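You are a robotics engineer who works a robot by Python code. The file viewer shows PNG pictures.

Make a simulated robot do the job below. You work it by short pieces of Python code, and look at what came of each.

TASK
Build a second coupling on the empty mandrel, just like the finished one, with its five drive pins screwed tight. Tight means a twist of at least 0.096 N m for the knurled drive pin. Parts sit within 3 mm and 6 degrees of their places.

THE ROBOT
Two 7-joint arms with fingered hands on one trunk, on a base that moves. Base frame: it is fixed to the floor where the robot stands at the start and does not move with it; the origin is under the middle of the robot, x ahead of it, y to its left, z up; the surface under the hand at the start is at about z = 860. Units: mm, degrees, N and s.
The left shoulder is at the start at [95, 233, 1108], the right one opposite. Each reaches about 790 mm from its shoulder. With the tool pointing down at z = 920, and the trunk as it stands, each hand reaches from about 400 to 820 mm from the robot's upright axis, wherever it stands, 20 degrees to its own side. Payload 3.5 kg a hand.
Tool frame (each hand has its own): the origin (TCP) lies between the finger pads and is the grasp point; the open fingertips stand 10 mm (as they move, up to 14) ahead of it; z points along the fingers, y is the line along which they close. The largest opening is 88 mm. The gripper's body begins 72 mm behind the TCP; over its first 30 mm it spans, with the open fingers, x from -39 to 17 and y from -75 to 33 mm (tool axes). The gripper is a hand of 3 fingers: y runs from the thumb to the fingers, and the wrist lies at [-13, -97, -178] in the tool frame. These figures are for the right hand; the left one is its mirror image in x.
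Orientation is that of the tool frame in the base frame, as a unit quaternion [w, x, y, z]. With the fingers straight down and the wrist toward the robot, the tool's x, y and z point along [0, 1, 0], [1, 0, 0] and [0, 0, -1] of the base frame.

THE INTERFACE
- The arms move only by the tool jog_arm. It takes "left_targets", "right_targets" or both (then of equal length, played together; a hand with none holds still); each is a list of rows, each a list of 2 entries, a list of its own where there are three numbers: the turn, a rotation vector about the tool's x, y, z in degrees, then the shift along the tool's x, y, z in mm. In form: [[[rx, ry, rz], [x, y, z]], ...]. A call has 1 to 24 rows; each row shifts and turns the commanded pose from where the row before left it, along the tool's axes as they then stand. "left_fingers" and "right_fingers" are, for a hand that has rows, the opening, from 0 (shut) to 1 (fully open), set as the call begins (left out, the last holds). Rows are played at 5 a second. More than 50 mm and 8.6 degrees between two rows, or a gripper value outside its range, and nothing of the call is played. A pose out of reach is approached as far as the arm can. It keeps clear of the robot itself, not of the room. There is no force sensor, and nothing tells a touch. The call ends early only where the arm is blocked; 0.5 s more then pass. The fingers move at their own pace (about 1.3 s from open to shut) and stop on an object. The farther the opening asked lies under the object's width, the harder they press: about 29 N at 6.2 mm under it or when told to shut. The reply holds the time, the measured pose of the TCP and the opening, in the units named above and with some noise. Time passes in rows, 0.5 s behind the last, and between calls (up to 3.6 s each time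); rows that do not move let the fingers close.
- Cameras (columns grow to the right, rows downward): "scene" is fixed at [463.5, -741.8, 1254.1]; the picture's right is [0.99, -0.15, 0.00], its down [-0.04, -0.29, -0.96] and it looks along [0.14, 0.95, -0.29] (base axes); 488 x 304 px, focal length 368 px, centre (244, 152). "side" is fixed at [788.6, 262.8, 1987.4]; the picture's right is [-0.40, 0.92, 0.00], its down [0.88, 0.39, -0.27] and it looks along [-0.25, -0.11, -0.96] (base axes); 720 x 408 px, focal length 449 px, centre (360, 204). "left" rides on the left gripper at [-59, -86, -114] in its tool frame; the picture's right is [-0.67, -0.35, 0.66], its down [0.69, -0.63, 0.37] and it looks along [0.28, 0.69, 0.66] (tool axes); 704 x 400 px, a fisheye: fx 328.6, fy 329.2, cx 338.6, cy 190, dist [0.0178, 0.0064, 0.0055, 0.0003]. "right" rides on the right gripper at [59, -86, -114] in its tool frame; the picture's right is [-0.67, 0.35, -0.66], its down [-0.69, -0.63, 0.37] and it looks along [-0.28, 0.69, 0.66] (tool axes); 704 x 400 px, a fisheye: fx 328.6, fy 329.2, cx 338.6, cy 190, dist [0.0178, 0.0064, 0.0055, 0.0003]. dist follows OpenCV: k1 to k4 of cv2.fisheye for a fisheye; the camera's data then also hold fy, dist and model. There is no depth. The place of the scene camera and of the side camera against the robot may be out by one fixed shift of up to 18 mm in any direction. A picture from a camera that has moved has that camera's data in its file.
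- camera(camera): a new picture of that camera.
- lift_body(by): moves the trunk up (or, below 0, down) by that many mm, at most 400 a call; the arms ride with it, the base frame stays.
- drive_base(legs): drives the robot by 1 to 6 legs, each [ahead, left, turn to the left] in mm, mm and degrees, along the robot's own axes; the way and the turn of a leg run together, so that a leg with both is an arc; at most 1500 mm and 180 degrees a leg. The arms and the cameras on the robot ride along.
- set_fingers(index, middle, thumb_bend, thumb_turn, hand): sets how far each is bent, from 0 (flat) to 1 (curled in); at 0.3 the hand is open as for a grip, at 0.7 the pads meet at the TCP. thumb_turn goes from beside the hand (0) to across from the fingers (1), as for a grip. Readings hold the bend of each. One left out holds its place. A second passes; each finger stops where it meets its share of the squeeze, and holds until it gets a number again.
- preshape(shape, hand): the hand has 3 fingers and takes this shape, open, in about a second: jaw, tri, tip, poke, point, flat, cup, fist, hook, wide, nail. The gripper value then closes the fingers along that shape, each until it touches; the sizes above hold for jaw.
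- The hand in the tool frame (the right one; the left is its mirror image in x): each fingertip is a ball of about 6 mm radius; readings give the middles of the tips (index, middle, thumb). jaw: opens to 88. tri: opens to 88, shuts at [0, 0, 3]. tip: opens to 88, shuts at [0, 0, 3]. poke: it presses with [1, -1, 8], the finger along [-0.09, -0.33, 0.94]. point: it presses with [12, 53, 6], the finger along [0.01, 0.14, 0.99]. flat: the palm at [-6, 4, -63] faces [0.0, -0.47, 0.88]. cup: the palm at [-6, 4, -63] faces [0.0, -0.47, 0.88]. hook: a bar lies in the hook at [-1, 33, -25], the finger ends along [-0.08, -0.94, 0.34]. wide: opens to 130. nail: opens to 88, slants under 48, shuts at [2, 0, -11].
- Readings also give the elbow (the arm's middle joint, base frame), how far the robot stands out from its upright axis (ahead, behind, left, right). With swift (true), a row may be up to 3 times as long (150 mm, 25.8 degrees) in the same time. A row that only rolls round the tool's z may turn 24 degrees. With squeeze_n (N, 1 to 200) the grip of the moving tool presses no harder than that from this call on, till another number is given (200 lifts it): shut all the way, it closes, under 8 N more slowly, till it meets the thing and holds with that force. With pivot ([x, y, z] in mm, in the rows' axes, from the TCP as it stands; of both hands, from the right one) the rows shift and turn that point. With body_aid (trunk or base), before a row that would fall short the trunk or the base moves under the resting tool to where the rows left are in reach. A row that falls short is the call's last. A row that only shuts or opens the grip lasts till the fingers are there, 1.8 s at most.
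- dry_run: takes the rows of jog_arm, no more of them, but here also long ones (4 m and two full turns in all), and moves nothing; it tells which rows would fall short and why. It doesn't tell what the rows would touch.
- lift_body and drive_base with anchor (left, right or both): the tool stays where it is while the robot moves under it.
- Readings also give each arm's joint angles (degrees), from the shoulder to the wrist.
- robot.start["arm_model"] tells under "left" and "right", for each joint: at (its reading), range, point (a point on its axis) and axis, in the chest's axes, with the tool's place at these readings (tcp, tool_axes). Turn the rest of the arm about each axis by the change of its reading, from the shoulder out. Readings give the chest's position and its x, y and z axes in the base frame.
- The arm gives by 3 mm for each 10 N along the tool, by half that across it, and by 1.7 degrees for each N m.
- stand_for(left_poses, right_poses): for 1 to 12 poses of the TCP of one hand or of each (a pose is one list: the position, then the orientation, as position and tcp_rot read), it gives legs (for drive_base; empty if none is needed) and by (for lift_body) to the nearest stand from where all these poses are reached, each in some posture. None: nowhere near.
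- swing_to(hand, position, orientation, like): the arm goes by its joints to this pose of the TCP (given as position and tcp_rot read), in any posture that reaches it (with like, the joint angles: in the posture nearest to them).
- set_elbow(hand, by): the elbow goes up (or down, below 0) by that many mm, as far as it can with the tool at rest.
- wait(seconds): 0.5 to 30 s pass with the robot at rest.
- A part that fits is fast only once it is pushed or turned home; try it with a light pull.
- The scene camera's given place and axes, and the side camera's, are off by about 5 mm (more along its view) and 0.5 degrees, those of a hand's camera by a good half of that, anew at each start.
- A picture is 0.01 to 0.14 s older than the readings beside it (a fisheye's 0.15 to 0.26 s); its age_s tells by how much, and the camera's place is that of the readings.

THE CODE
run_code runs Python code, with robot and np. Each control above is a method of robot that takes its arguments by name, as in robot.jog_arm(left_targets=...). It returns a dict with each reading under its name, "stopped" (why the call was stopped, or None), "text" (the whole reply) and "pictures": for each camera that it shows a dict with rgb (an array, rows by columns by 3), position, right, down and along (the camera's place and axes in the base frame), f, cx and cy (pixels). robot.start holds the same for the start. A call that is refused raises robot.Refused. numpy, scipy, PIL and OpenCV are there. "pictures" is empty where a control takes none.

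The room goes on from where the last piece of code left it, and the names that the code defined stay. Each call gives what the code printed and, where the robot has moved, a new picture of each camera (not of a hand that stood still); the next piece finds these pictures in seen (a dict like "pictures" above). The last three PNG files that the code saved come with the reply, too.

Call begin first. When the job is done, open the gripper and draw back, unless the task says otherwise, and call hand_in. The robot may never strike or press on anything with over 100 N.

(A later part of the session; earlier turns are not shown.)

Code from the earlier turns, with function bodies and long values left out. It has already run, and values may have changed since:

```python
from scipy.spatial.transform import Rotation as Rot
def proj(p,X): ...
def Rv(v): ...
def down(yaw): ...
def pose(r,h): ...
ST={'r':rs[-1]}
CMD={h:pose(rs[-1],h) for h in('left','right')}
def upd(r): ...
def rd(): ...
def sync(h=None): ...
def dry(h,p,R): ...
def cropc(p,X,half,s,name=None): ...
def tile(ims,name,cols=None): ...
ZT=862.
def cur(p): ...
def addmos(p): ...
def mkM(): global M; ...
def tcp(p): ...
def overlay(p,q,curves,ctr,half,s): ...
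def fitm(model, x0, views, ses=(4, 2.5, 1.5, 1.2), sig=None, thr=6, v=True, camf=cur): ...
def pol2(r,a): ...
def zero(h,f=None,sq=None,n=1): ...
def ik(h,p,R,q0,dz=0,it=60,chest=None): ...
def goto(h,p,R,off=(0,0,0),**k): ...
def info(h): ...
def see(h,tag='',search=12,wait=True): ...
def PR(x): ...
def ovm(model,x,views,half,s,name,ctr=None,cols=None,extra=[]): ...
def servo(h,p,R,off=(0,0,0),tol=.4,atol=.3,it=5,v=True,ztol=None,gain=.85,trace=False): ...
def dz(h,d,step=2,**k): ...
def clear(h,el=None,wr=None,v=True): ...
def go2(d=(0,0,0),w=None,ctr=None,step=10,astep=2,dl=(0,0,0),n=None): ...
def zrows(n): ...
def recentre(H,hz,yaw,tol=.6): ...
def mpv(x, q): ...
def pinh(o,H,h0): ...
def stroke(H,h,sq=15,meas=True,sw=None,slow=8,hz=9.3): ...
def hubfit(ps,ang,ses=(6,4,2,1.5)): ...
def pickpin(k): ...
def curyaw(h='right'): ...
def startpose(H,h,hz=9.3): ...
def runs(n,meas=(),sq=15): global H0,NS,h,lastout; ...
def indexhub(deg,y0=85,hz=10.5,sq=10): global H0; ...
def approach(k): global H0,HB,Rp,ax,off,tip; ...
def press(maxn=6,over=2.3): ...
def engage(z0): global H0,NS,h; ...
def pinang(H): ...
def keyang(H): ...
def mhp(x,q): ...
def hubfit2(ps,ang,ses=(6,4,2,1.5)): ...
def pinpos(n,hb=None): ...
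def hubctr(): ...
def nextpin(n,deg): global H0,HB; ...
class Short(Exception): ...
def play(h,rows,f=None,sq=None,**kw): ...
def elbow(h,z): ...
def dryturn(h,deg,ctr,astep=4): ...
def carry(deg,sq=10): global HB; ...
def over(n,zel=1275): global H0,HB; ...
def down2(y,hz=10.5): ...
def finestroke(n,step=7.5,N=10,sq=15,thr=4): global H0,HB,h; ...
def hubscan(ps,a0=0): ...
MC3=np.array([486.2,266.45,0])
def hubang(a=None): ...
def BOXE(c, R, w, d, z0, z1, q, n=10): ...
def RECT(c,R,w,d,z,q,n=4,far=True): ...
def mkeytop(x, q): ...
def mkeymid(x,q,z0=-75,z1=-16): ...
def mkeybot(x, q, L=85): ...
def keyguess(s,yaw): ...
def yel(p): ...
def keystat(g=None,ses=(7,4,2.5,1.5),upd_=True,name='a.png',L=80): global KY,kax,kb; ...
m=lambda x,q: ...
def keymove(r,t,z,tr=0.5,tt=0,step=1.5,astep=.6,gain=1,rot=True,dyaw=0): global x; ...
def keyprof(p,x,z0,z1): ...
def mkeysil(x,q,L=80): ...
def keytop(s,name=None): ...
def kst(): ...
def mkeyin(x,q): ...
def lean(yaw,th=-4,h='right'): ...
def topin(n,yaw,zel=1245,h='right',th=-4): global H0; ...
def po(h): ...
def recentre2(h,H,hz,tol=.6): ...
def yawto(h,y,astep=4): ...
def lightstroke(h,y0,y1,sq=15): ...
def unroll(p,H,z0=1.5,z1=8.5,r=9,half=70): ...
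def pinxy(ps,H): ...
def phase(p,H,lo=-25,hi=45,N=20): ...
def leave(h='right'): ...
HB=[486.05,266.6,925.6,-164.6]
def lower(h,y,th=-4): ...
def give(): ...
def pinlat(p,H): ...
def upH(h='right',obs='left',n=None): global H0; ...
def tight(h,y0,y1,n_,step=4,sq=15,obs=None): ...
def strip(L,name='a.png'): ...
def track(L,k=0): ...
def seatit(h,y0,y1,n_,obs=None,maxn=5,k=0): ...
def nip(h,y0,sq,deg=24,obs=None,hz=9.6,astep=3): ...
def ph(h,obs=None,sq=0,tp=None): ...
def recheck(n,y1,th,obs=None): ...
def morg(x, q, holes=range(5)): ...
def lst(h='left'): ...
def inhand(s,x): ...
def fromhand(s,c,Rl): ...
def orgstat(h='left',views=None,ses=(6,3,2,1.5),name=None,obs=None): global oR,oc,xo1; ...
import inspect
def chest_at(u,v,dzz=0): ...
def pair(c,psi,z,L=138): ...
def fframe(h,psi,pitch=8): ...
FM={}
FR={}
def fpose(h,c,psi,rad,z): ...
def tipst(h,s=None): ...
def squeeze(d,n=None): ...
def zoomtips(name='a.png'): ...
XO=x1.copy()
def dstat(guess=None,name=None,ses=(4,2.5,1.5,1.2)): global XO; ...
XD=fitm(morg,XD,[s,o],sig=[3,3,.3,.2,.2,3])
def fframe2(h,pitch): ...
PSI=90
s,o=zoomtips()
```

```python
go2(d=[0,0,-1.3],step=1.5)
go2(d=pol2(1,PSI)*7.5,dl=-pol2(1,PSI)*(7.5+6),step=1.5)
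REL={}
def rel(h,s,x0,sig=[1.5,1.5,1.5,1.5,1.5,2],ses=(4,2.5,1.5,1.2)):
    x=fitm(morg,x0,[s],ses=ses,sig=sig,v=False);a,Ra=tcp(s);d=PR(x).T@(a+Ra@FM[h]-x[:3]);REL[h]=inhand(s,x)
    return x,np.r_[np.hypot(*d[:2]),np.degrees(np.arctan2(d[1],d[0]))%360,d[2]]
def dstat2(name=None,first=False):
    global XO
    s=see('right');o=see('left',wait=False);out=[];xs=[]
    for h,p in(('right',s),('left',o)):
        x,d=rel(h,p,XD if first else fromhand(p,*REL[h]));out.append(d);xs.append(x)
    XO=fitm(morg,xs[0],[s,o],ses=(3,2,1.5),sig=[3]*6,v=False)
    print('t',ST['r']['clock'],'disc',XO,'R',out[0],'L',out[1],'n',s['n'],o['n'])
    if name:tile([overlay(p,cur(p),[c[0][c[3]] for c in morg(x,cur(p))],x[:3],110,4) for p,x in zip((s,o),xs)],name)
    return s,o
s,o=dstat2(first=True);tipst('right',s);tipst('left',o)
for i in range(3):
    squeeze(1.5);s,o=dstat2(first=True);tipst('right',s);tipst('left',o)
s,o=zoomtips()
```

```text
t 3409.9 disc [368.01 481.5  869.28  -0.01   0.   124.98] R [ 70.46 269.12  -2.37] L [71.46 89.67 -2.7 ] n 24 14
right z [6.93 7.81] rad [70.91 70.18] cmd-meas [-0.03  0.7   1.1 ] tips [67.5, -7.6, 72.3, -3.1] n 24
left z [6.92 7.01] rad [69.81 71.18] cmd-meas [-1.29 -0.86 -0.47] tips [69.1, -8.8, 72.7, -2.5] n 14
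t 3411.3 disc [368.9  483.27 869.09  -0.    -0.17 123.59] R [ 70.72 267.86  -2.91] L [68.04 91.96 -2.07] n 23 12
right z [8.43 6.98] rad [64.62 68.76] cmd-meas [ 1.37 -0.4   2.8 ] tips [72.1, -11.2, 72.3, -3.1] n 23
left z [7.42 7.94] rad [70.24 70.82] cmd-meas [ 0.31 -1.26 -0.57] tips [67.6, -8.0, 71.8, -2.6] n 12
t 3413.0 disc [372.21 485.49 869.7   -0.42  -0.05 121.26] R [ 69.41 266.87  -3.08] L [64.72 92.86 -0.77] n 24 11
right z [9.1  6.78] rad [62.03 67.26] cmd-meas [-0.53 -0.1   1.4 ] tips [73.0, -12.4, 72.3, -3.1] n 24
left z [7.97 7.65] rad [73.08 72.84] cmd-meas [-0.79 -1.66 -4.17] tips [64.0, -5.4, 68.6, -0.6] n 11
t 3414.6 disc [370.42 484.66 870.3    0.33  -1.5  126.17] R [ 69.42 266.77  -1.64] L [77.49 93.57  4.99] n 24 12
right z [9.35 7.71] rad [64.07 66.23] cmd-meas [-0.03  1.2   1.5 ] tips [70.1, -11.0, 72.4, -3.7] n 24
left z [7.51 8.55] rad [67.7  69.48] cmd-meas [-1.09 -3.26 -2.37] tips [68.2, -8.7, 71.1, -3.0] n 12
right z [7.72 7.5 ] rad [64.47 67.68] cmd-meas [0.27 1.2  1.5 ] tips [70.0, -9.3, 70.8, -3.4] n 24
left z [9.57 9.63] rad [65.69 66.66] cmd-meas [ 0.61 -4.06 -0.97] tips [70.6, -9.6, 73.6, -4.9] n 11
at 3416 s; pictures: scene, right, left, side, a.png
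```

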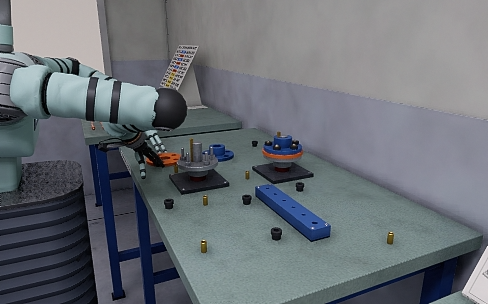

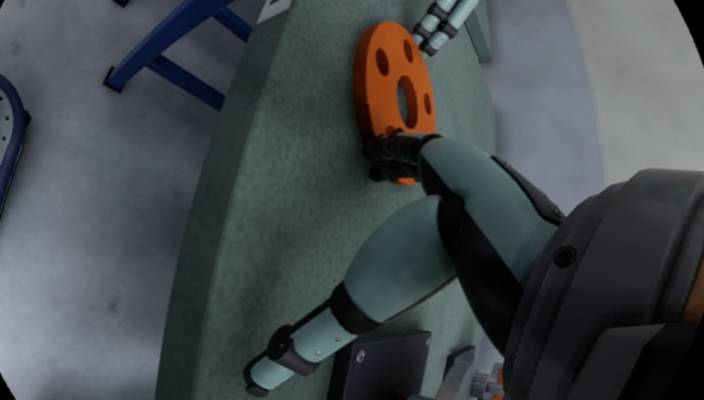

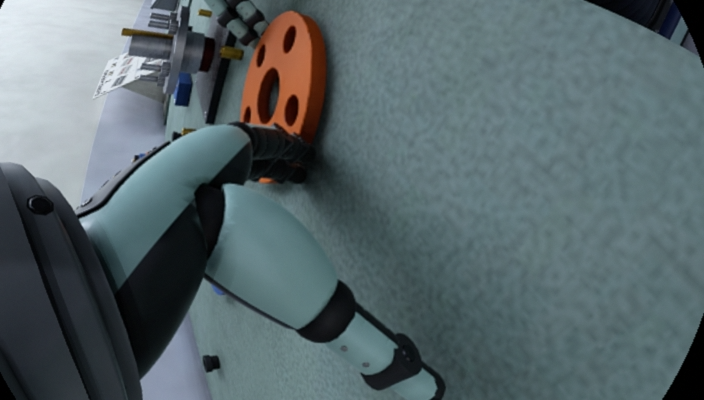

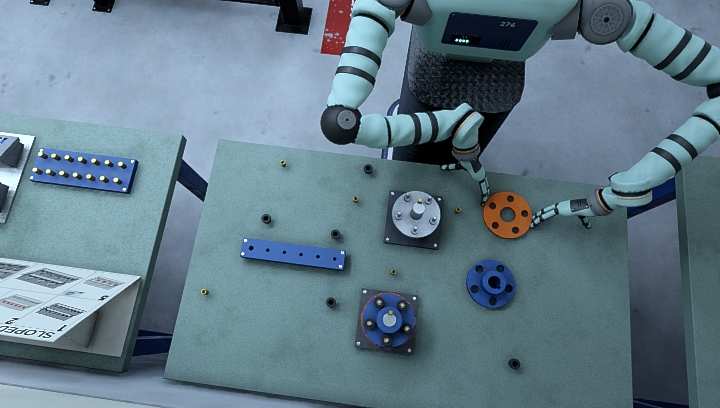

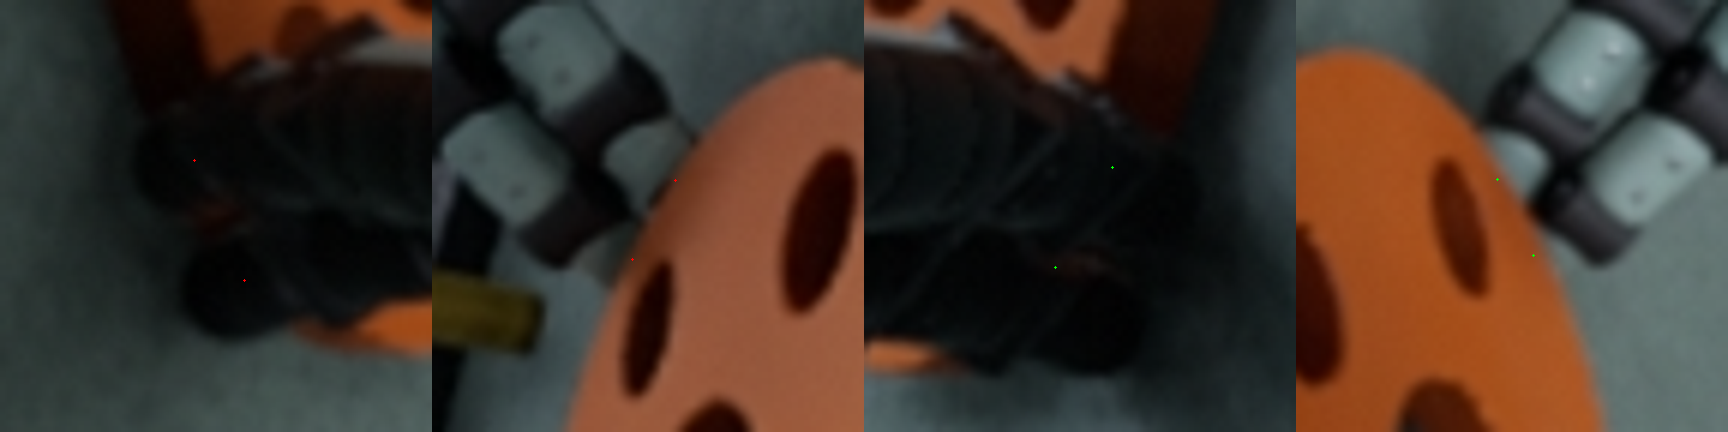

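```python
squeeze(-14);go2(d=[0,0,60],step=5)
squeeze(-30)
for h in('left','right'):
    upd(robot.preshape(shape='tip',hand=h));zero(h,.8,200,n=5);info(h)
sync()
s=see('right');o=see('left',wait=False)
XD=fitm(morg,XD+[6,3,0,0,0,-3],[s,o],ses=(8,5,3,2,1.5),sig=[5,5,.3,.2,.2,5]);ovm(morg,XD,[s,o],110,4,'a.png')
def cframe(h,tp,tilt):
    ey=tp[0]-tp[2];ey/=np.linalg.norm(ey);ex=np.array([1.,0,0]);ex-=ey*(ex@ey);ex/=np.linalg.norm(ex)
    return (tp[0]+tp[2])/2,Rv([0,tilt if h=='right' else -tilt,0])@np.c_[ex,ey,np.cross(ex,ey)].T
def cpose(h,c,psi,rad,z):
    return np.r_[c[:2],z]+(-rad if h=='right' else rad)*pol2(1,psi),down(psi-90)@FR[h]
for h in('left','right'):FM[h],FR[h]=cframe(h,np.array(ST['r'][h+'_fingertips']),25);print(FM[h],FR[h][:,2])
for psi in(75,90,105,120):
  for h in('right','left'):
    q=ST['r'][h+'_joint angles'];o_=[]
    for c,ps,z in[(XD,psi,960),(XD,psi,867),(XD,psi,930),((XD[:2]+MC3[:2])/2,psi+17,1010),(MC3,psi+37,1010),(MC3,psi+37,930),(MC3,psi-35,1010),(MC3,psi-35,930)]:
        p,R=cpose(h,c,ps,54,z);q,mg,el=ik(h,p-R@FM[h],R,q);o_.append((int(mg),int(q[5]),int(el[2])))
    print(psi,h,o_)
```

```text
left w 71.1 tips [[0.0, 41.0, 3.3], [8.5, -3.0, -40.0], [0.0, -40.3, 3.5]] q [55.9, 89.6, -59.8, 109.0, 126.8, -52.1, -64.0] elbow [5.5, 771.4, 1184.9]
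right w 70.5 tips [[0.1, 40.9, 2.9], [-8.4, -3.3, -39.8], [0.3, -41.7, 2.9]] q [89.3, 43.2, -86.1, 135.0, 69.3, -91.2, 79.3] elbow [423.0, 1.5, 1170.7]
fit [385.44 482.64 869.46  -0.02   0.05 112.96] n 247 med 0.16 sd [0.06 0.06 0.05 0.06 0.07 0.11]
[0.   0.35 3.4 ] [-0.42 -0.    0.91]
[ 0.2 -0.4  2.9] [0.42 0.   0.91]
75 right [(-1, -162, 978), (18, -126, 900), (11, -139, 912), (16, -126, 1032), (24, -91, 1042), (27, -81, 998), (-1, -37, 1429), (-1, -84, 1334)]
code27:19: RuntimeWarning: divide by zero encountered in scalar divide
  dq=np.degrees(Ji@e+(np.eye(7)-Ji@J)@g);dq*=min(1,20/np.abs(dq).max());q=np.clip(q+dq,lo,hi)
75 left [(35, -45, 1167), (41, -40, 1105), (37, -48, 1126), (25, -64, 1152), (31, -98, 1124), (33, -96, 1036), (40, -90, 1112), (37, -84, 1072)]
90 right [(26, -133, 975), (32, -113, 928), (29, -127, 944), (21, -107, 1031), (35, -86, 1049), (37, -77, 1008), (-1, -102, 1305), (-1, -164, 944)]
90 left [(24, -38, 1187), (30, -31, 1128), (25, -39, 1156), (17, -81, 1142), (13, -128, 1078), (33, -125, 956), (48, -80, 1094), (46, -71, 1059)]
105 right [(31, -100, 1065), (37, -91, 986), (32, -102, 1009), (28, -82, 1080), (46, -80, 1084), (49, -74, 1038), (4, -127, 1109), (12, -135, 915)]
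105 left [(14, -51, 1170), (21, -47, 1098), (16, -55, 1123), (12, -113, 1087), (-1, -85, 1329), (16, -139, 916), (49, -84, 1061), (50, -70, 1037)]
120 right [(35, -75, 1104), (42, -68, 1036), (37, -75, 1068), (38, -62, 1135), (37, -87, 1094), (46, -86, 1039), (11, -110, 1074), (14, -105, 986)]
120 left [(7, -77, 1120), (14, -74, 1026), (9, -88, 1026), (-1, -125, 1144), (0, -38, 1387), (-1, -24, 1319), (8, 3, 1370), (5, 14, 1321)]
at 3438 s; pictures: scene, right, left, side, a.png
```

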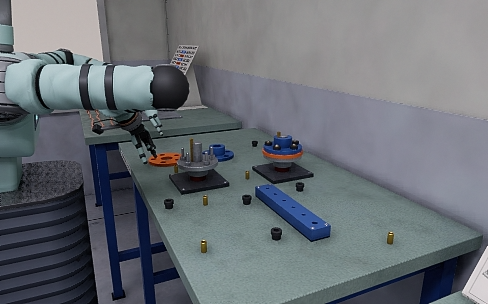

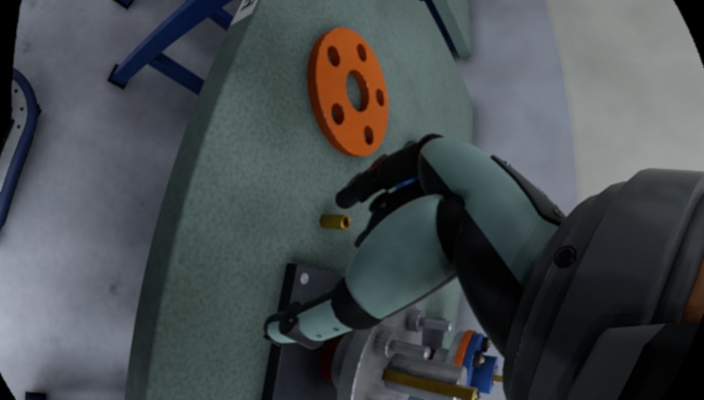

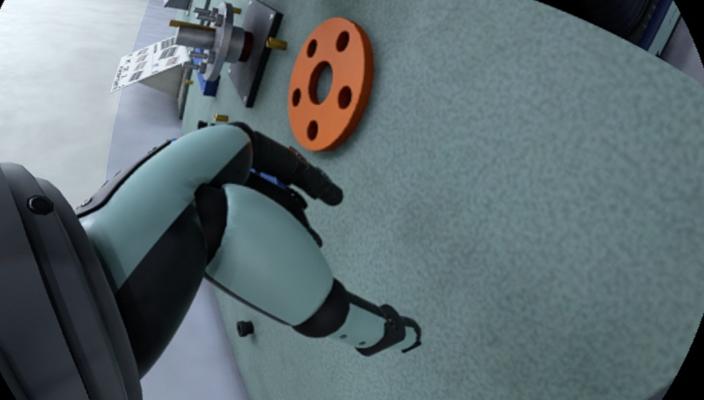

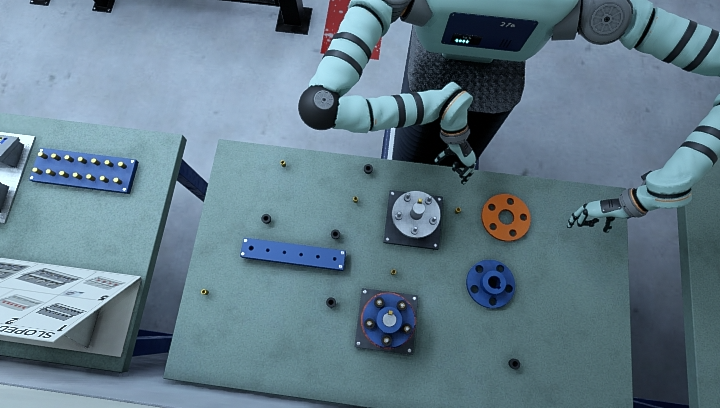

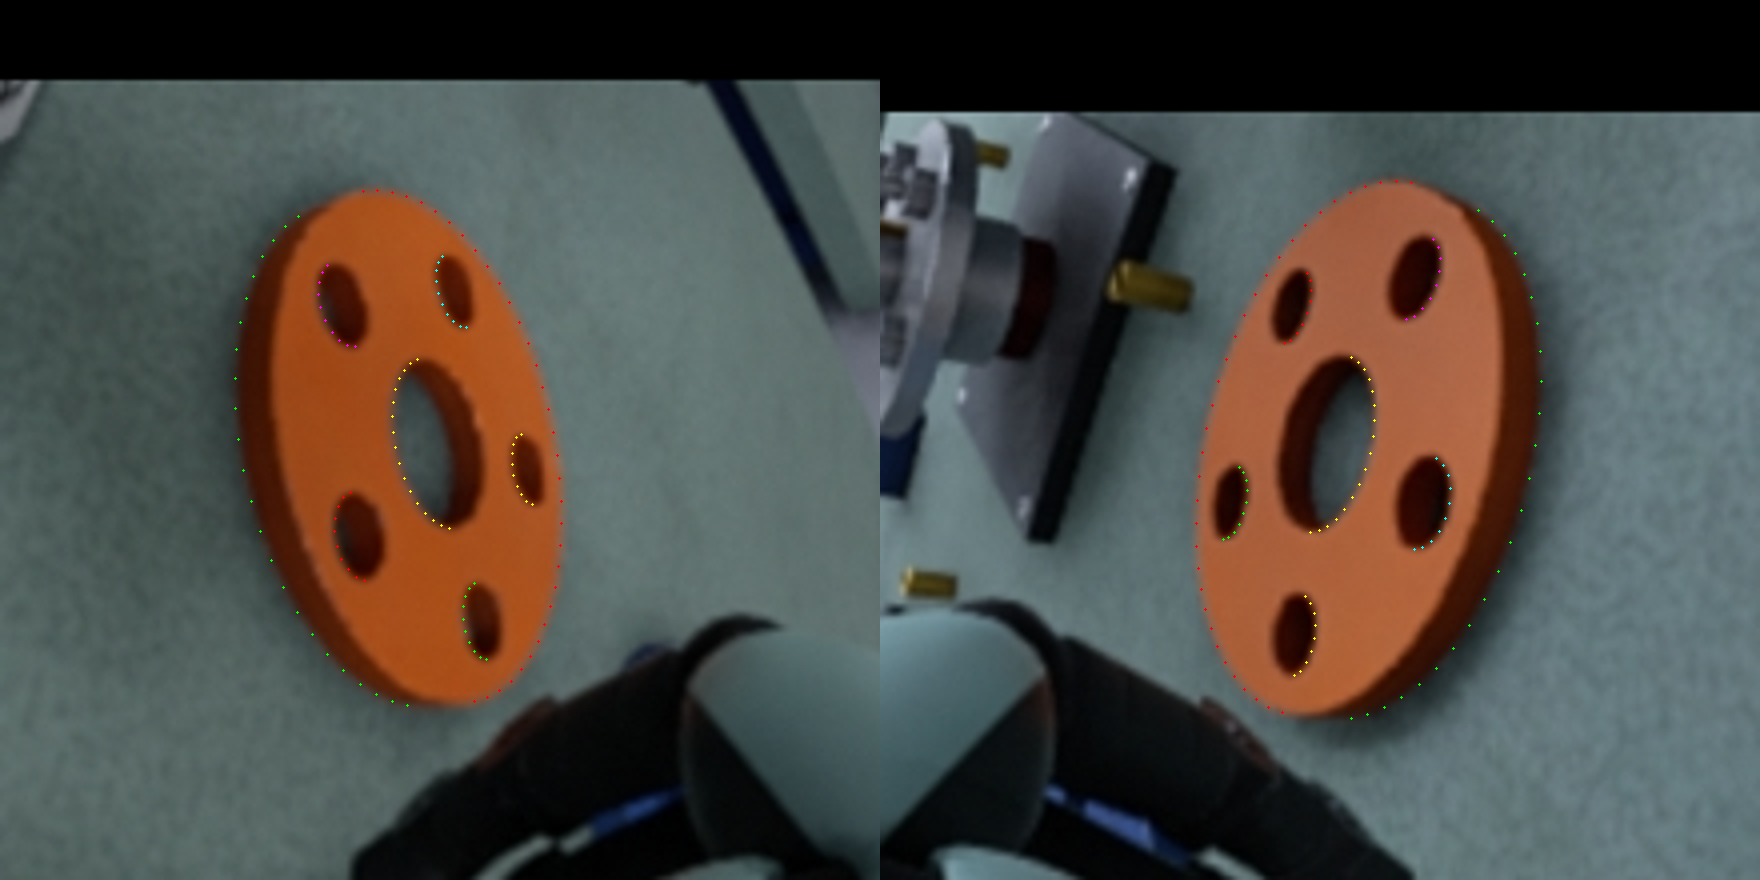

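```python
PSI=108
FM={'left':np.array([0,0,3.2]),'right':np.array([0,0,3.2])}
FR={'right':Rv([0,25,0]),'left':Rv([0,-25,0])}
go2(d=[0,0,40],step=8)
for h in('left','right'):
    p,R=cpose(h,XD,PSI,90,965);print(dry(h,p-R@FM[h],R))
```

```text
every row is in reach
left fingertips at the last pose, as now bent (base frame): [[398.0, 580.0, 965.0], [348.0, 591.0, 1001.0], [320.0, 555.0, 965.0]]
every row is in reach
right fingertips at the last pose, as now bent (base frame): [[453.0, 408.0, 964.0], [419.0, 371.0, 1000.0], [374.0, 383.0, 964.0]]
at 3439 s; pictures: scene, right, left, side
```

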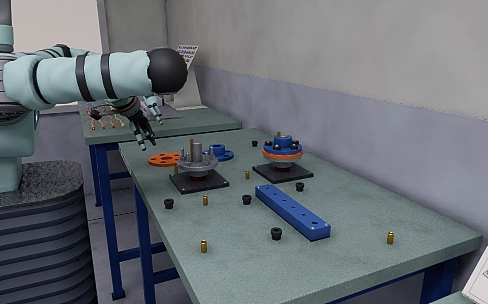

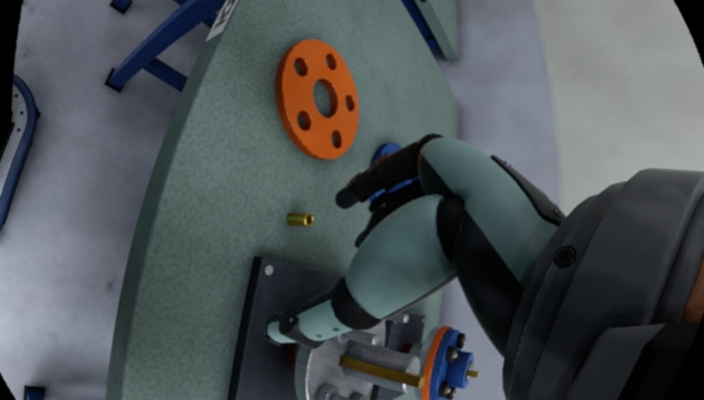

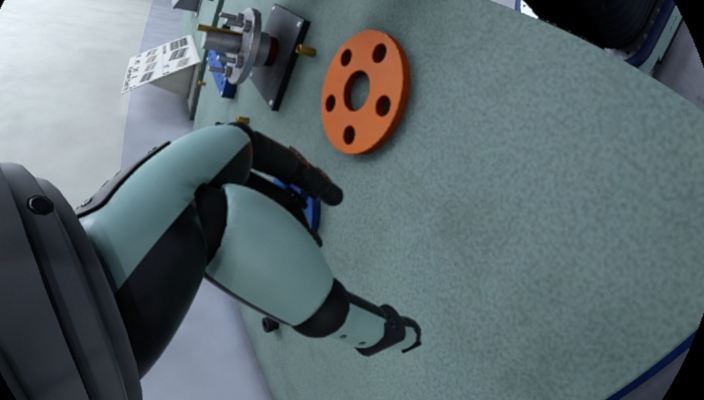

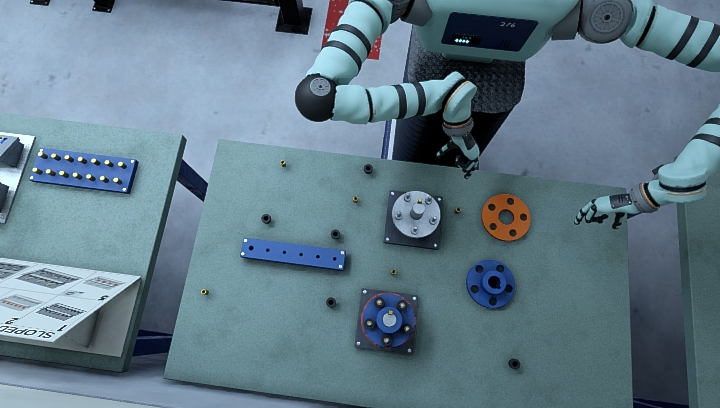

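```python
for h in('left','right'):
    p,R=cpose(h,XD,PSI,90,975);goto(h,p,R,FM[h],step=10,astep=4);info(h);clear(h)
for h in('left','right'):
    p,R=cpose(h,XD,PSI,72,930);goto(h,p,R,FM[h],step=8,astep=4);servo(h,p,R,FM[h],tol=1,ztol=1,it=3);info(h);clear(h)
s=see('right');o=see('left',wait=False)
XD=fitm(morg,XD,[s,o],sig=[5,5,.3,.2,.2,5]);ovm(morg,XD,[s,o],110,4,'a.png')
```

```text
left w 71.1 tips [[0.0, 41.0, 3.3], [8.5, -3.0, -40.0], [0.0, -40.3, 3.5]] q [63.1, 92.6, -64.5, 131.3, 70.5, -45.6, 94.0] elbow [0.4, 769.5, 1203.3]
left elbow [   0.4  769.5 1203.3] clear [(199, 'cam', 'table'), (203, 'fore', 'table'), (240, 'upper', 'table'), (297, 'cam', 'hubpins')]
right w 70.5 tips [[0.1, 40.9, 2.9], [-8.4, -3.3, -39.8], [0.3, -41.7, 2.9]] q [81.7, 40.6, -70.9, 118.8, 67.4, -86.0, 132.2] elbow [419.2, 3.6, 1134.6]
right elbow [ 419.2    3.6 1134.6] clear [(126, 'fore', 'key'), (138, 'fore', 'hubpins'), (140, 'fore', 'mandrel'), (170, 'cam', 'hubpins')]
servo left 1 e [ 0.26 -0.01 -0.07] w [-0.08  0.19  0.12] n 108
left w 71.1 tips [[0.0, 41.0, 3.3], [8.5, -3.0, -40.0], [0.0, -40.3, 3.5]] q [58.6, 86.7, -64.5, 131.5, 59.8, -48.2, 101.8] elbow [23.3, 770.2, 1167.8]
left elbow [  23.3  770.2 1167.8] clear [(152, 'cam', 'table'), (157, 'fore', 'table'), (227, 'upper', 'table'), (264, 'cam', 'hubpins')]
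servo right 3 e [0.17 0.05 0.05] w [-0.21  0.26  0.17] n 66
right w 70.5 tips [[0.1, 40.9, 2.9], [-8.4, -3.3, -39.8], [0.3, -41.7, 2.9]] q [78.8, 35.3, -73.6, 116.0, 60.3, -86.2, 134.3] elbow [419.1, 23.5, 1096.0]
right elbow [ 419.1   23.5 1096. ] clear [(97, 'fore', 'key'), (102, 'fore', 'hubpins'), (111, 'fore', 'mandrel'), (154, 'cam', 'table')]
fit [385.53 482.51 869.17  -0.02  -0.1  112.88] n 223 med 0.11 sd [0.04 0.04 0.06 0.08 0.08 0.06]
at 3459 s; pictures: scene, right, left, side, a.png
```

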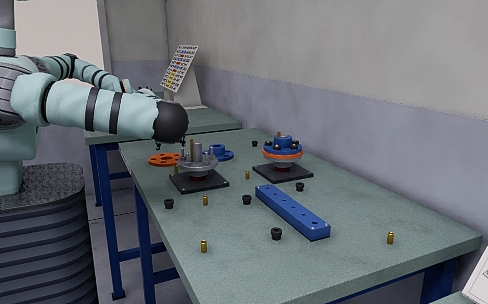

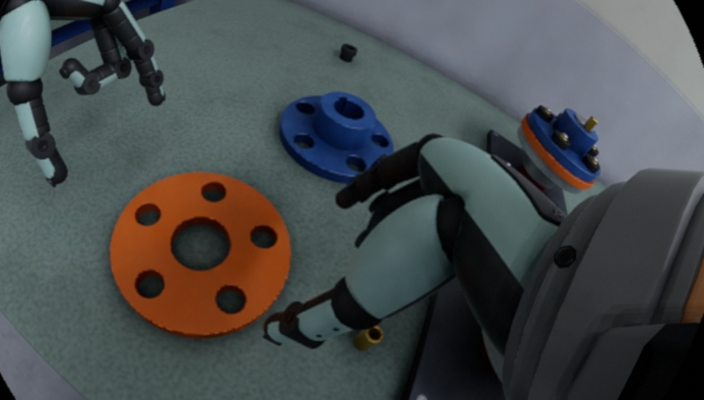

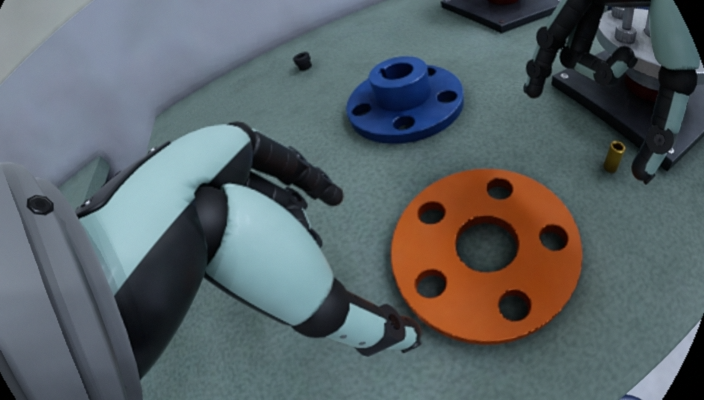

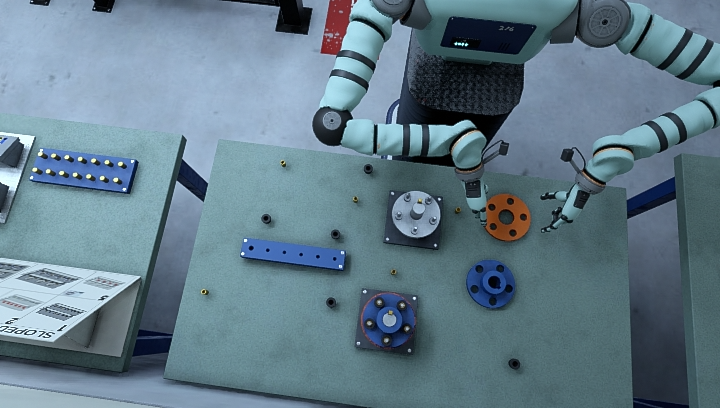

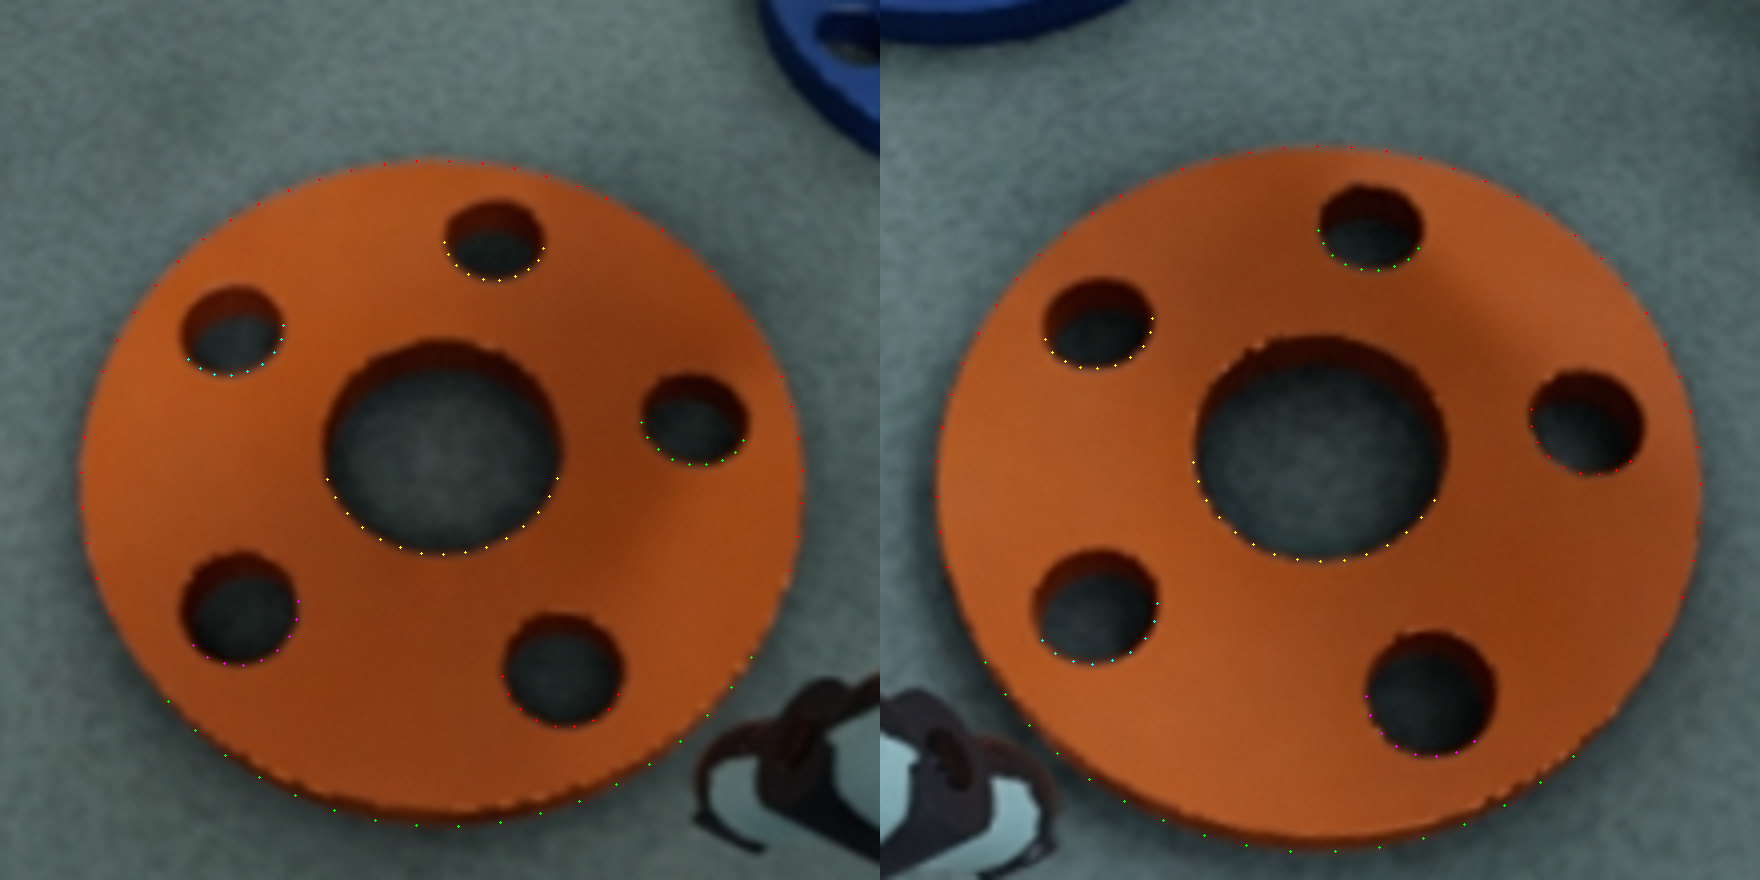

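```python
for h in('left','right'):zero(h,.7,200,n=3);info(h)
elbow('right',1130);sync('right')
def tipst(h,s=None,X=None):
    X=XD if X is None else X
    s=s or see(h);a,Ra=tcp(s);tp=np.array(ST['r'][h+'_fingertips'])[[0,2]];Wd=a+tp@Ra.T
    pm,Rm=pose(ST['r'],h);g=CMD[h][0]-a
    print(h,'z',Wd[:,2]-ZT,'rad',np.linalg.norm(Wd[:,:2]-X[:2],axis=1),'cmd-vis',g,'tips',tp.ravel().tolist(),'n',s['n']);return Wd
for h in('left','right'):
    p,R=cpose(h,XD,PSI,66,ZT+30);dz(h,-41,5);servo(h,p,R,FM[h],tol=.8,ztol=1,it=2);clear(h)
    p,R=cpose(h,XD,PSI,65,ZT+11);dz(h,-19,3);servo(h,p,R,FM[h],tol=.6,ztol=.6,it=3);clear(h)
    tipst(h)
    for i in range(3):dz(h,-1.3,1.5);tipst(h)
s,o=zoomtips()
```

```text
left w 61.8 tips [[0.1, 36.7, 2.5], [8.5, -3.0, -40.0], [-0.2, -37.7, 2.0]] q [58.6, 86.7, -64.5, 131.5, 59.8, -48.2, 101.8] elbow [23.3, 770.2, 1167.8]
right w 60.0 tips [[-0.2, 36.3, 3.1], [-8.4, -3.3, -39.8], [0.2, -37.0, 2.1]] q [78.8, 35.3, -73.6, 116.0, 60.2, -86.2, 134.3] elbow [419.1, 23.5, 1096.0]
right w 59.8 tips [[-0.2, 36.3, 3.1], [-8.4, -3.3, -39.8], [0.5, -38.4, 1.8]] q [83.7, 36.5, -79.1, 116.0, 59.6, -81.9, 137.5] elbow [422.4, 26.4, 1124.0]
servo left 2 e [ 0.14 -0.39  0.82] w [-0.02 -0.27 -0.28] n 94
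left elbow [  28.5  770.5 1134.2] clear [(112, 'cam', 'table'), (117, 'fore', 'table'), (194, 'upper', 'table'), (247, 'cam', 'hubpins')]
servo left 2 e [-0.    0.05  0.32] w [0.1  0.   0.11] n 89
left elbow [  33.5  766.9 1123.8] clear [(93, 'cam', 'table'), (98, 'fore', 'table'), (183, 'upper', 'table'), (243, 'cam', 'blue')]
left z [11.25 11.83] rad [74.32 75.47] cmd-vis [-2.39 -0.4  -1.16] tips [-0.6, 36.9, 2.8, -0.2, -37.7, 2.0] n 88
left z [10.62 11.22] rad [73.57 75.46] cmd-vis [-1.84  0.24 -1.84] tips [-0.6, 36.9, 2.8, -0.2, -37.7, 2.0] n 88
left z [ 9.64 10.25] rad [74.07 75.77] cmd-vis [-1.85 -0.25 -2.16] tips [-0.6, 36.9, 2.8, -0.2, -37.7, 2.0] n 85
left z [9.28 9.34] rad [74.47 75.81] cmd-vis [-2.28 -0.6  -3.12] tips [-0.6, 36.9, 2.8, -0.1, -38.2, 2.6] n 84
servo right 2 e [0.21 0.29 0.7 ] w [ 0.36 -0.47  0.17] n 56
right elbow [ 417.3   35.7 1098.8] clear [(76, 'fore', 'hubpins'), (79, 'fore', 'key'), (91, 'fore', 'mandrel'), (114, 'cam', 'table')]
servo right 3 e [0.86 0.93 0.26] w [-0.    0.08  0.18] n 49
right elbow [ 415.7   32.  1085.3] clear [(63, 'fore', 'hubpins'), (72, 'fore', 'key'), (83, 'fore', 'mandrel'), (94, 'cam', 'table')]
right z [11.33 12.67] rad [74.25 76.46] cmd-vis [-2.77  1.4  -1.11] tips [-0.2, 36.3, 3.1, 0.5, -38.4, 1.8] n 51
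right z [ 9.67 11.05] rad [74.   76.34] cmd-vis [-2.58  1.23 -0.77] tips [-0.2, 36.3, 3.1, 0.5, -38.4, 1.8] n 49
right z [8.29 9.67] rad [74.3  76.21] cmd-vis [-3.02  1.21 -0.69] tips [-0.2, 36.3, 3.1, 0.5, -38.4, 1.8] n 49
right z [7.83 9.24] rad [74.66 76.31] cmd-vis [-2.75  2.01 -1.59] tips [-0.2, 36.3, 3.1, 0.5, -37.0, 1.9] n 49
right z [ 7.88 10.02] rad [74.5  76.53] cmd-vis [-2.67  1.86 -1.66] tips [-0.2, 36.3, 3.1, 0.2, -36.6, 1.0] n 51
left z [ 8.28 10.09] rad [73.53 73.82] cmd-vis [-2.38 -0.54 -3.45] tips [0.0, 35.0, 4.0, -1.1, -36.0, 2.6] n 57
at 3491 s; pictures: scene, right, left, side, a.png
```

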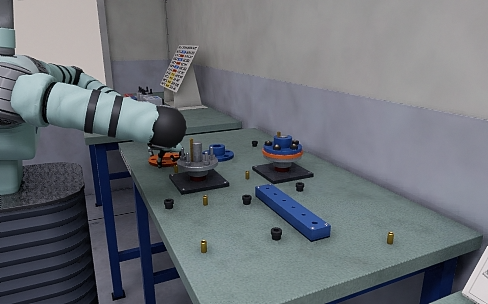

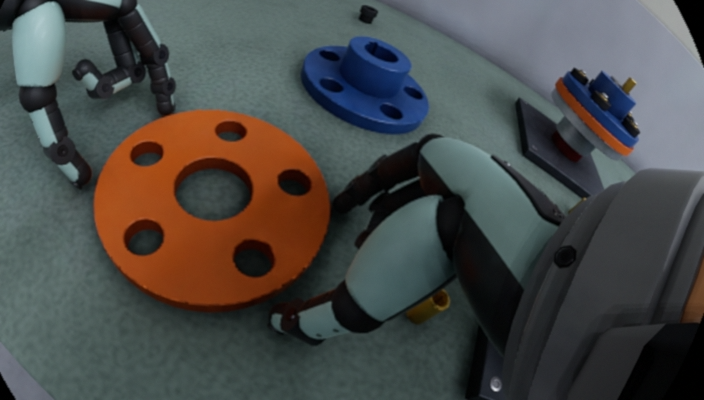

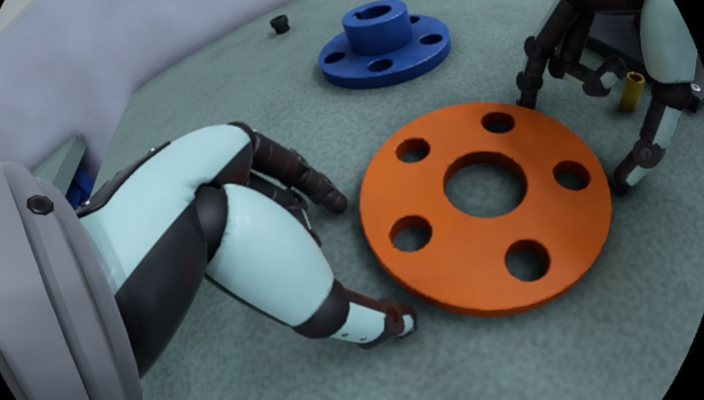

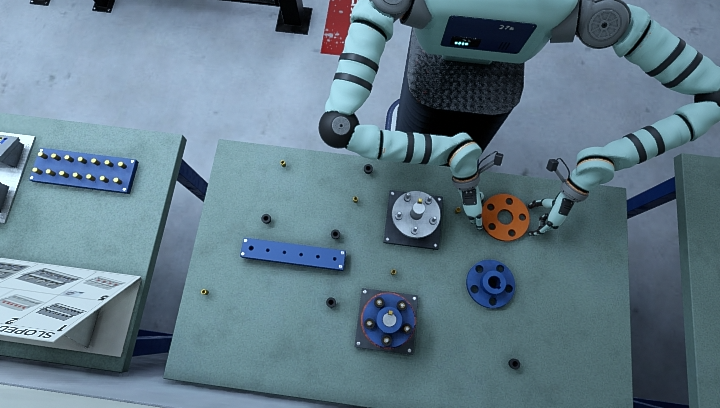

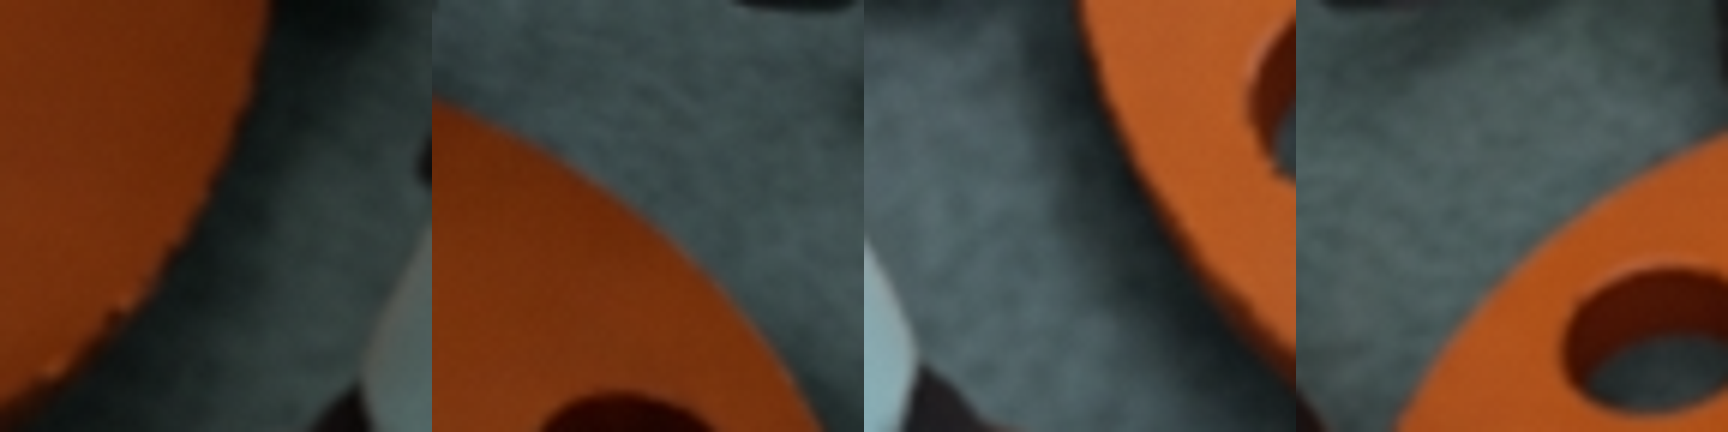

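```python
go2(d=[0,0,.8],step=1)
squeeze(6)
XO=XD.copy()
def dstat(guess=None,name=None,ses=(5,3,2,1.5,1.2),wait=True):
    global XO,TW
    s=see('right',wait=wait);o=see('left',wait=False)
    XO=fitm(morg,XO if guess is None else guess,[s,o],ses=ses,sig=[3,3,3,3,3,3],v=False);R=PR(XO);out=[];TW=[]
    for h,p in(('right',s),('left',o)):
        a,Ra=tcp(p);d=R.T@(a+Ra@FM[h]-XO[:3]);out.append(np.r_[np.hypot(*d[:2]),np.degrees(np.arctan2(d[1],d[0]))%360,d[2]])
        TW+=list(a+np.array(ST['r'][h+'_fingertips'])[[0,2]]@Ra.T)
    print('t',ST['r']['clock'],'disc',XO,'R',out[0],'L',out[1],'n',s['n'],o['n'])
    if name:
        ims=[cropc(s,proj(cur(s),TW[k])[0],36,6) for k in range(4)]+[cropc(o,proj(cur(o),TW[k])[0],36,6) for k in range(4)];tile(ims,name,4)
    return s,o
dstat()
for i in range(4):
    squeeze(1.5);dstat(name='a.png');print([np.array(ST['r'][h+'_fingertips'])[[0,2]].ravel().tolist() for h in('right','left')])
```

```text
t 3494.8 disc [385.81 480.81 868.94   0.1   -0.16 113.14] R [ 57.83 288.    -1.64] L [ 60.74 108.8   -1.3 ] n 49 49
t 3496.1 disc [385.09 481.33 869.01   0.1   -0.16 113.06] R [ 57.66 288.1   -1.81] L [ 59.22 108.41  -1.18] n 50 48
[[0.2, 36.9, 3.1, -0.6, -38.0, 1.5], [0.6, 37.7, 2.7, 0.0, -38.7, 3.2]]
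t 3497.5 disc [385.09 481.6  868.99   0.14  -0.16 113.36] R [ 56.34 288.01  -1.31] L [ 57.17 108.21  -1.36] n 47 46
[[0.2, 36.9, 3.1, 0.1, -37.6, 2.1], [0.0, 37.6, 3.3, -0.4, -37.7, 2.0]]
t 3498.9 disc [386.44 482.87 869.01   0.09  -0.14 114.59] R [ 56.31 286.77  -1.16] L [ 55.49 109.5   -0.58] n 47 53
[[-2.2, 35.2, 2.7, -1.5, -31.7, 2.3], [1.5, 36.2, 3.1, 1.2, -35.0, 1.9]]
t 3500.3 disc [385.89 481.63 869.14   0.08  -0.14 115.93] R [ 54.69 287.18  -0.88] L [ 55.75 108.24  -0.4 ] n 47 55
[[-1.8, 37.6, 3.6, -2.4, -32.8, 1.5], [2.2, 32.6, 3.6, 1.2, -32.9, 1.5]]
at 3500 s; pictures: scene, right, left, side, a.png
```

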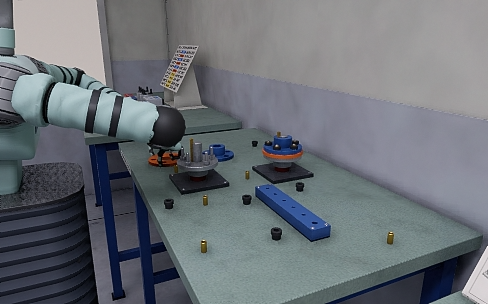

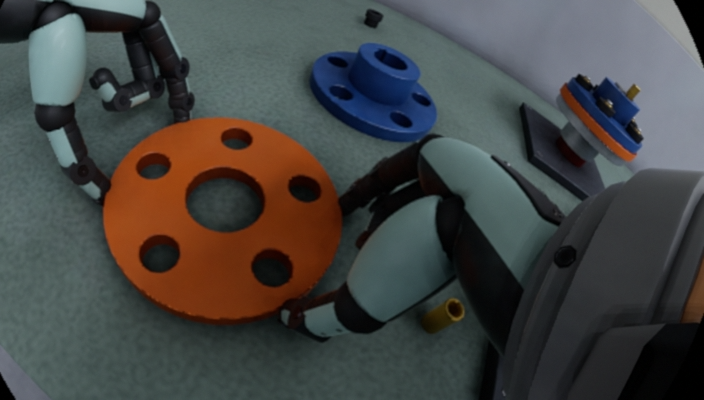

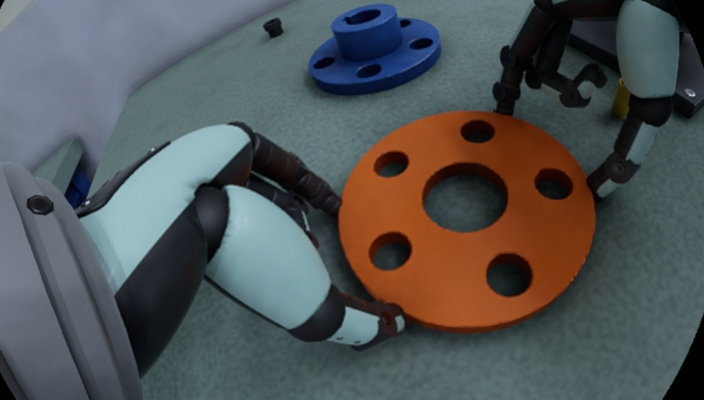

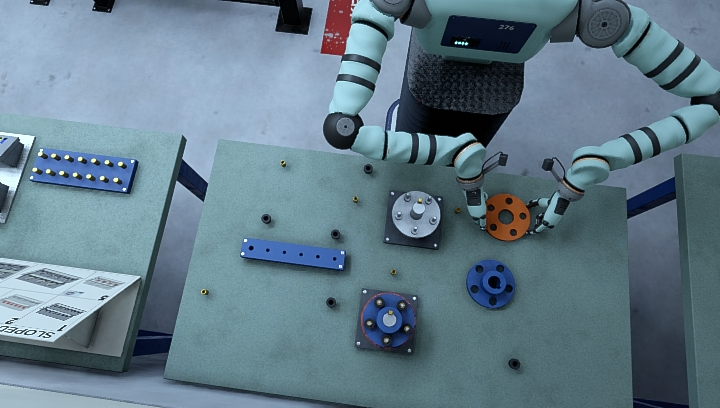

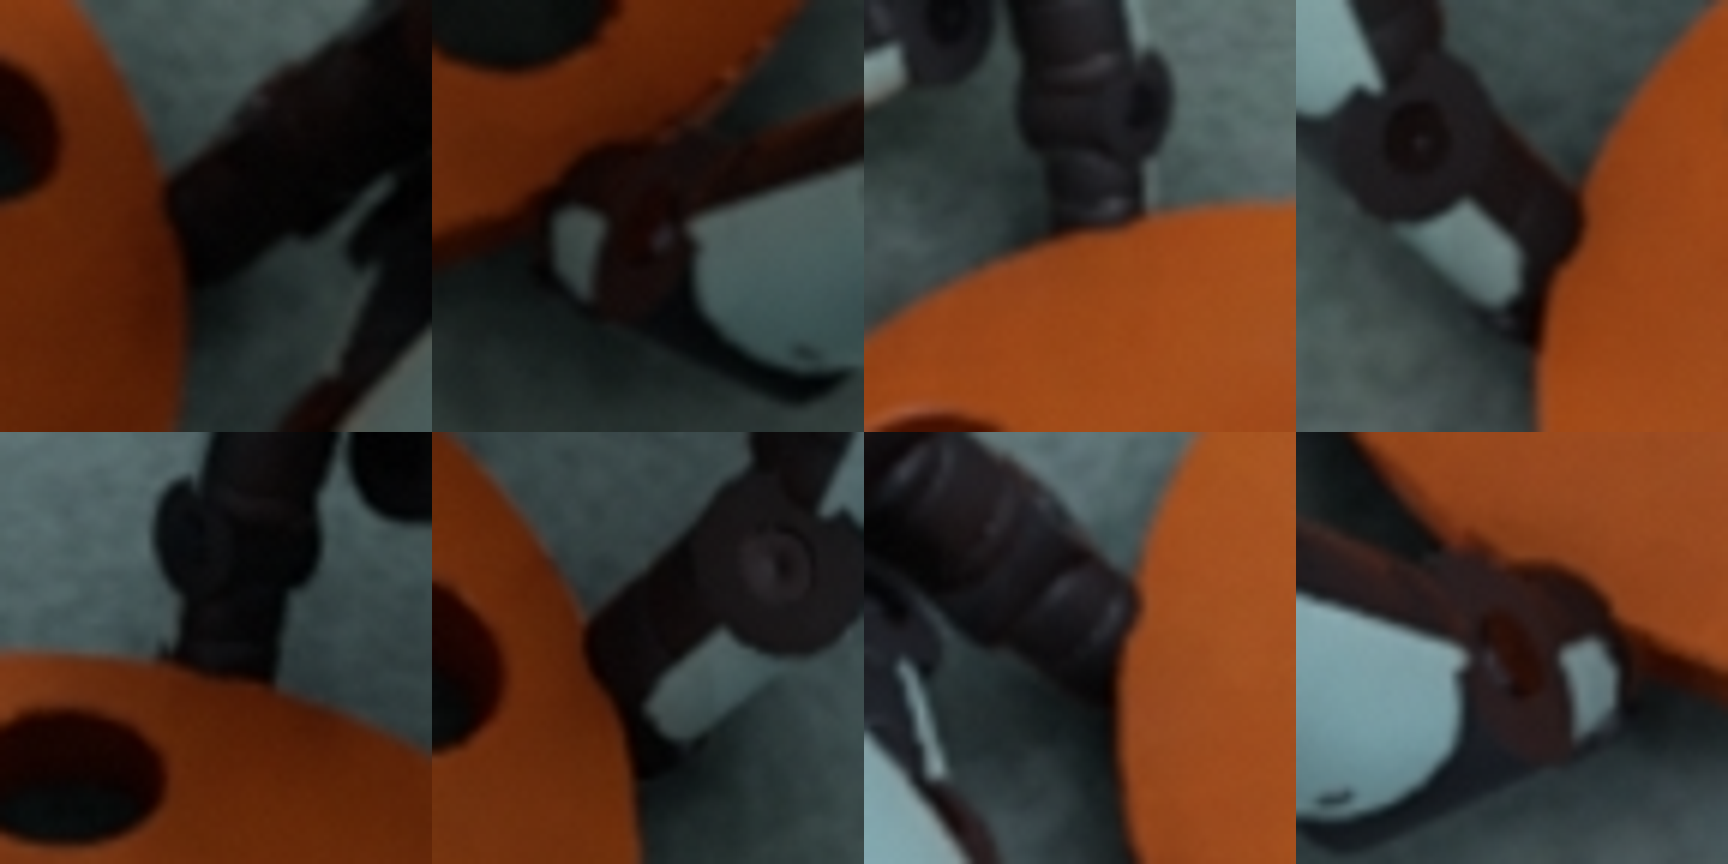

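```python
def tips2(): print('   ',[np.array(ST['r'][h+'_fingertips'])[[0,2]].ravel().tolist() for h in('right','left')])
go2(d=[0,0,3.5],step=1);dstat(XO+[0,0,2,0,0,0]);tips2()
go2(d=[0,0,3.5],step=1);dstat(XO+[0,0,3,0,0,0]);tips2()
for i in range(4):upd(robot.wait(seconds=6));dstat(name='a.png');tips2()
```

```text
t 3502.1 disc [386.13 482.68 870.7   -0.38  -0.83 116.45] R [ 54.73 287.35  -0.42] L [ 54.56 108.87  -0.19] n 44 49
    [[-0.9, 36.9, 2.5, -2.4, -32.8, 1.5], [1.7, 36.3, 3.3, 2.7, -33.8, 2.7]]
t 3503.9 disc [385.83 482.43 873.36  -0.16  -0.91 116.62] R [ 54.66 287.51  -0.45] L [ 54.52 108.65   0.55] n 43 47
    [[-0.9, 36.9, 2.5, -2.4, -32.8, 1.5], [1.7, 36.3, 3.3, 2.7, -33.8, 2.7]]
t 3510.4 disc [385.67 482.41 873.46  -0.06  -0.8  116.79] R [ 54.67 287.66  -0.46] L [ 54.4  108.55   0.28] n 42 46
    [[-0.9, 36.9, 2.5, -2.4, -32.8, 1.5], [2.0, 37.7, 3.0, 2.7, -35.4, 2.1]]
t 3516.9 disc [385.68 482.42 873.44  -0.06  -0.81 116.78] R [ 54.67 287.7   -0.5 ] L [ 54.4  108.57   0.31] n 42 46
    [[-0.9, 36.9, 2.5, -2.4, -32.8, 1.5], [2.0, 37.7, 3.0, 2.7, -35.4, 2.1]]
t 3523.4 disc [385.68 482.41 873.45  -0.06  -0.81 116.78] R [ 54.67 287.7   -0.49] L [ 54.4  108.57   0.3 ] n 44 46
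    [[-0.9, 36.9, 2.5, -2.4, -32.8, 1.5], [2.0, 37.7, 3.0, 2.7, -35.4, 2.1]]
t 3530.0 disc [385.67 482.41 873.44  -0.06  -0.81 116.78] R [ 54.68 287.69  -0.45] L [ 54.39 108.56   0.29] n 42 46
    [[-0.9, 36.9, 2.5, -2.4, -32.8, 1.5], [2.0, 37.7, 3.0, 2.7, -35.4, 2.1]]
at 3530 s; pictures: scene, right, left, side, a.png
```

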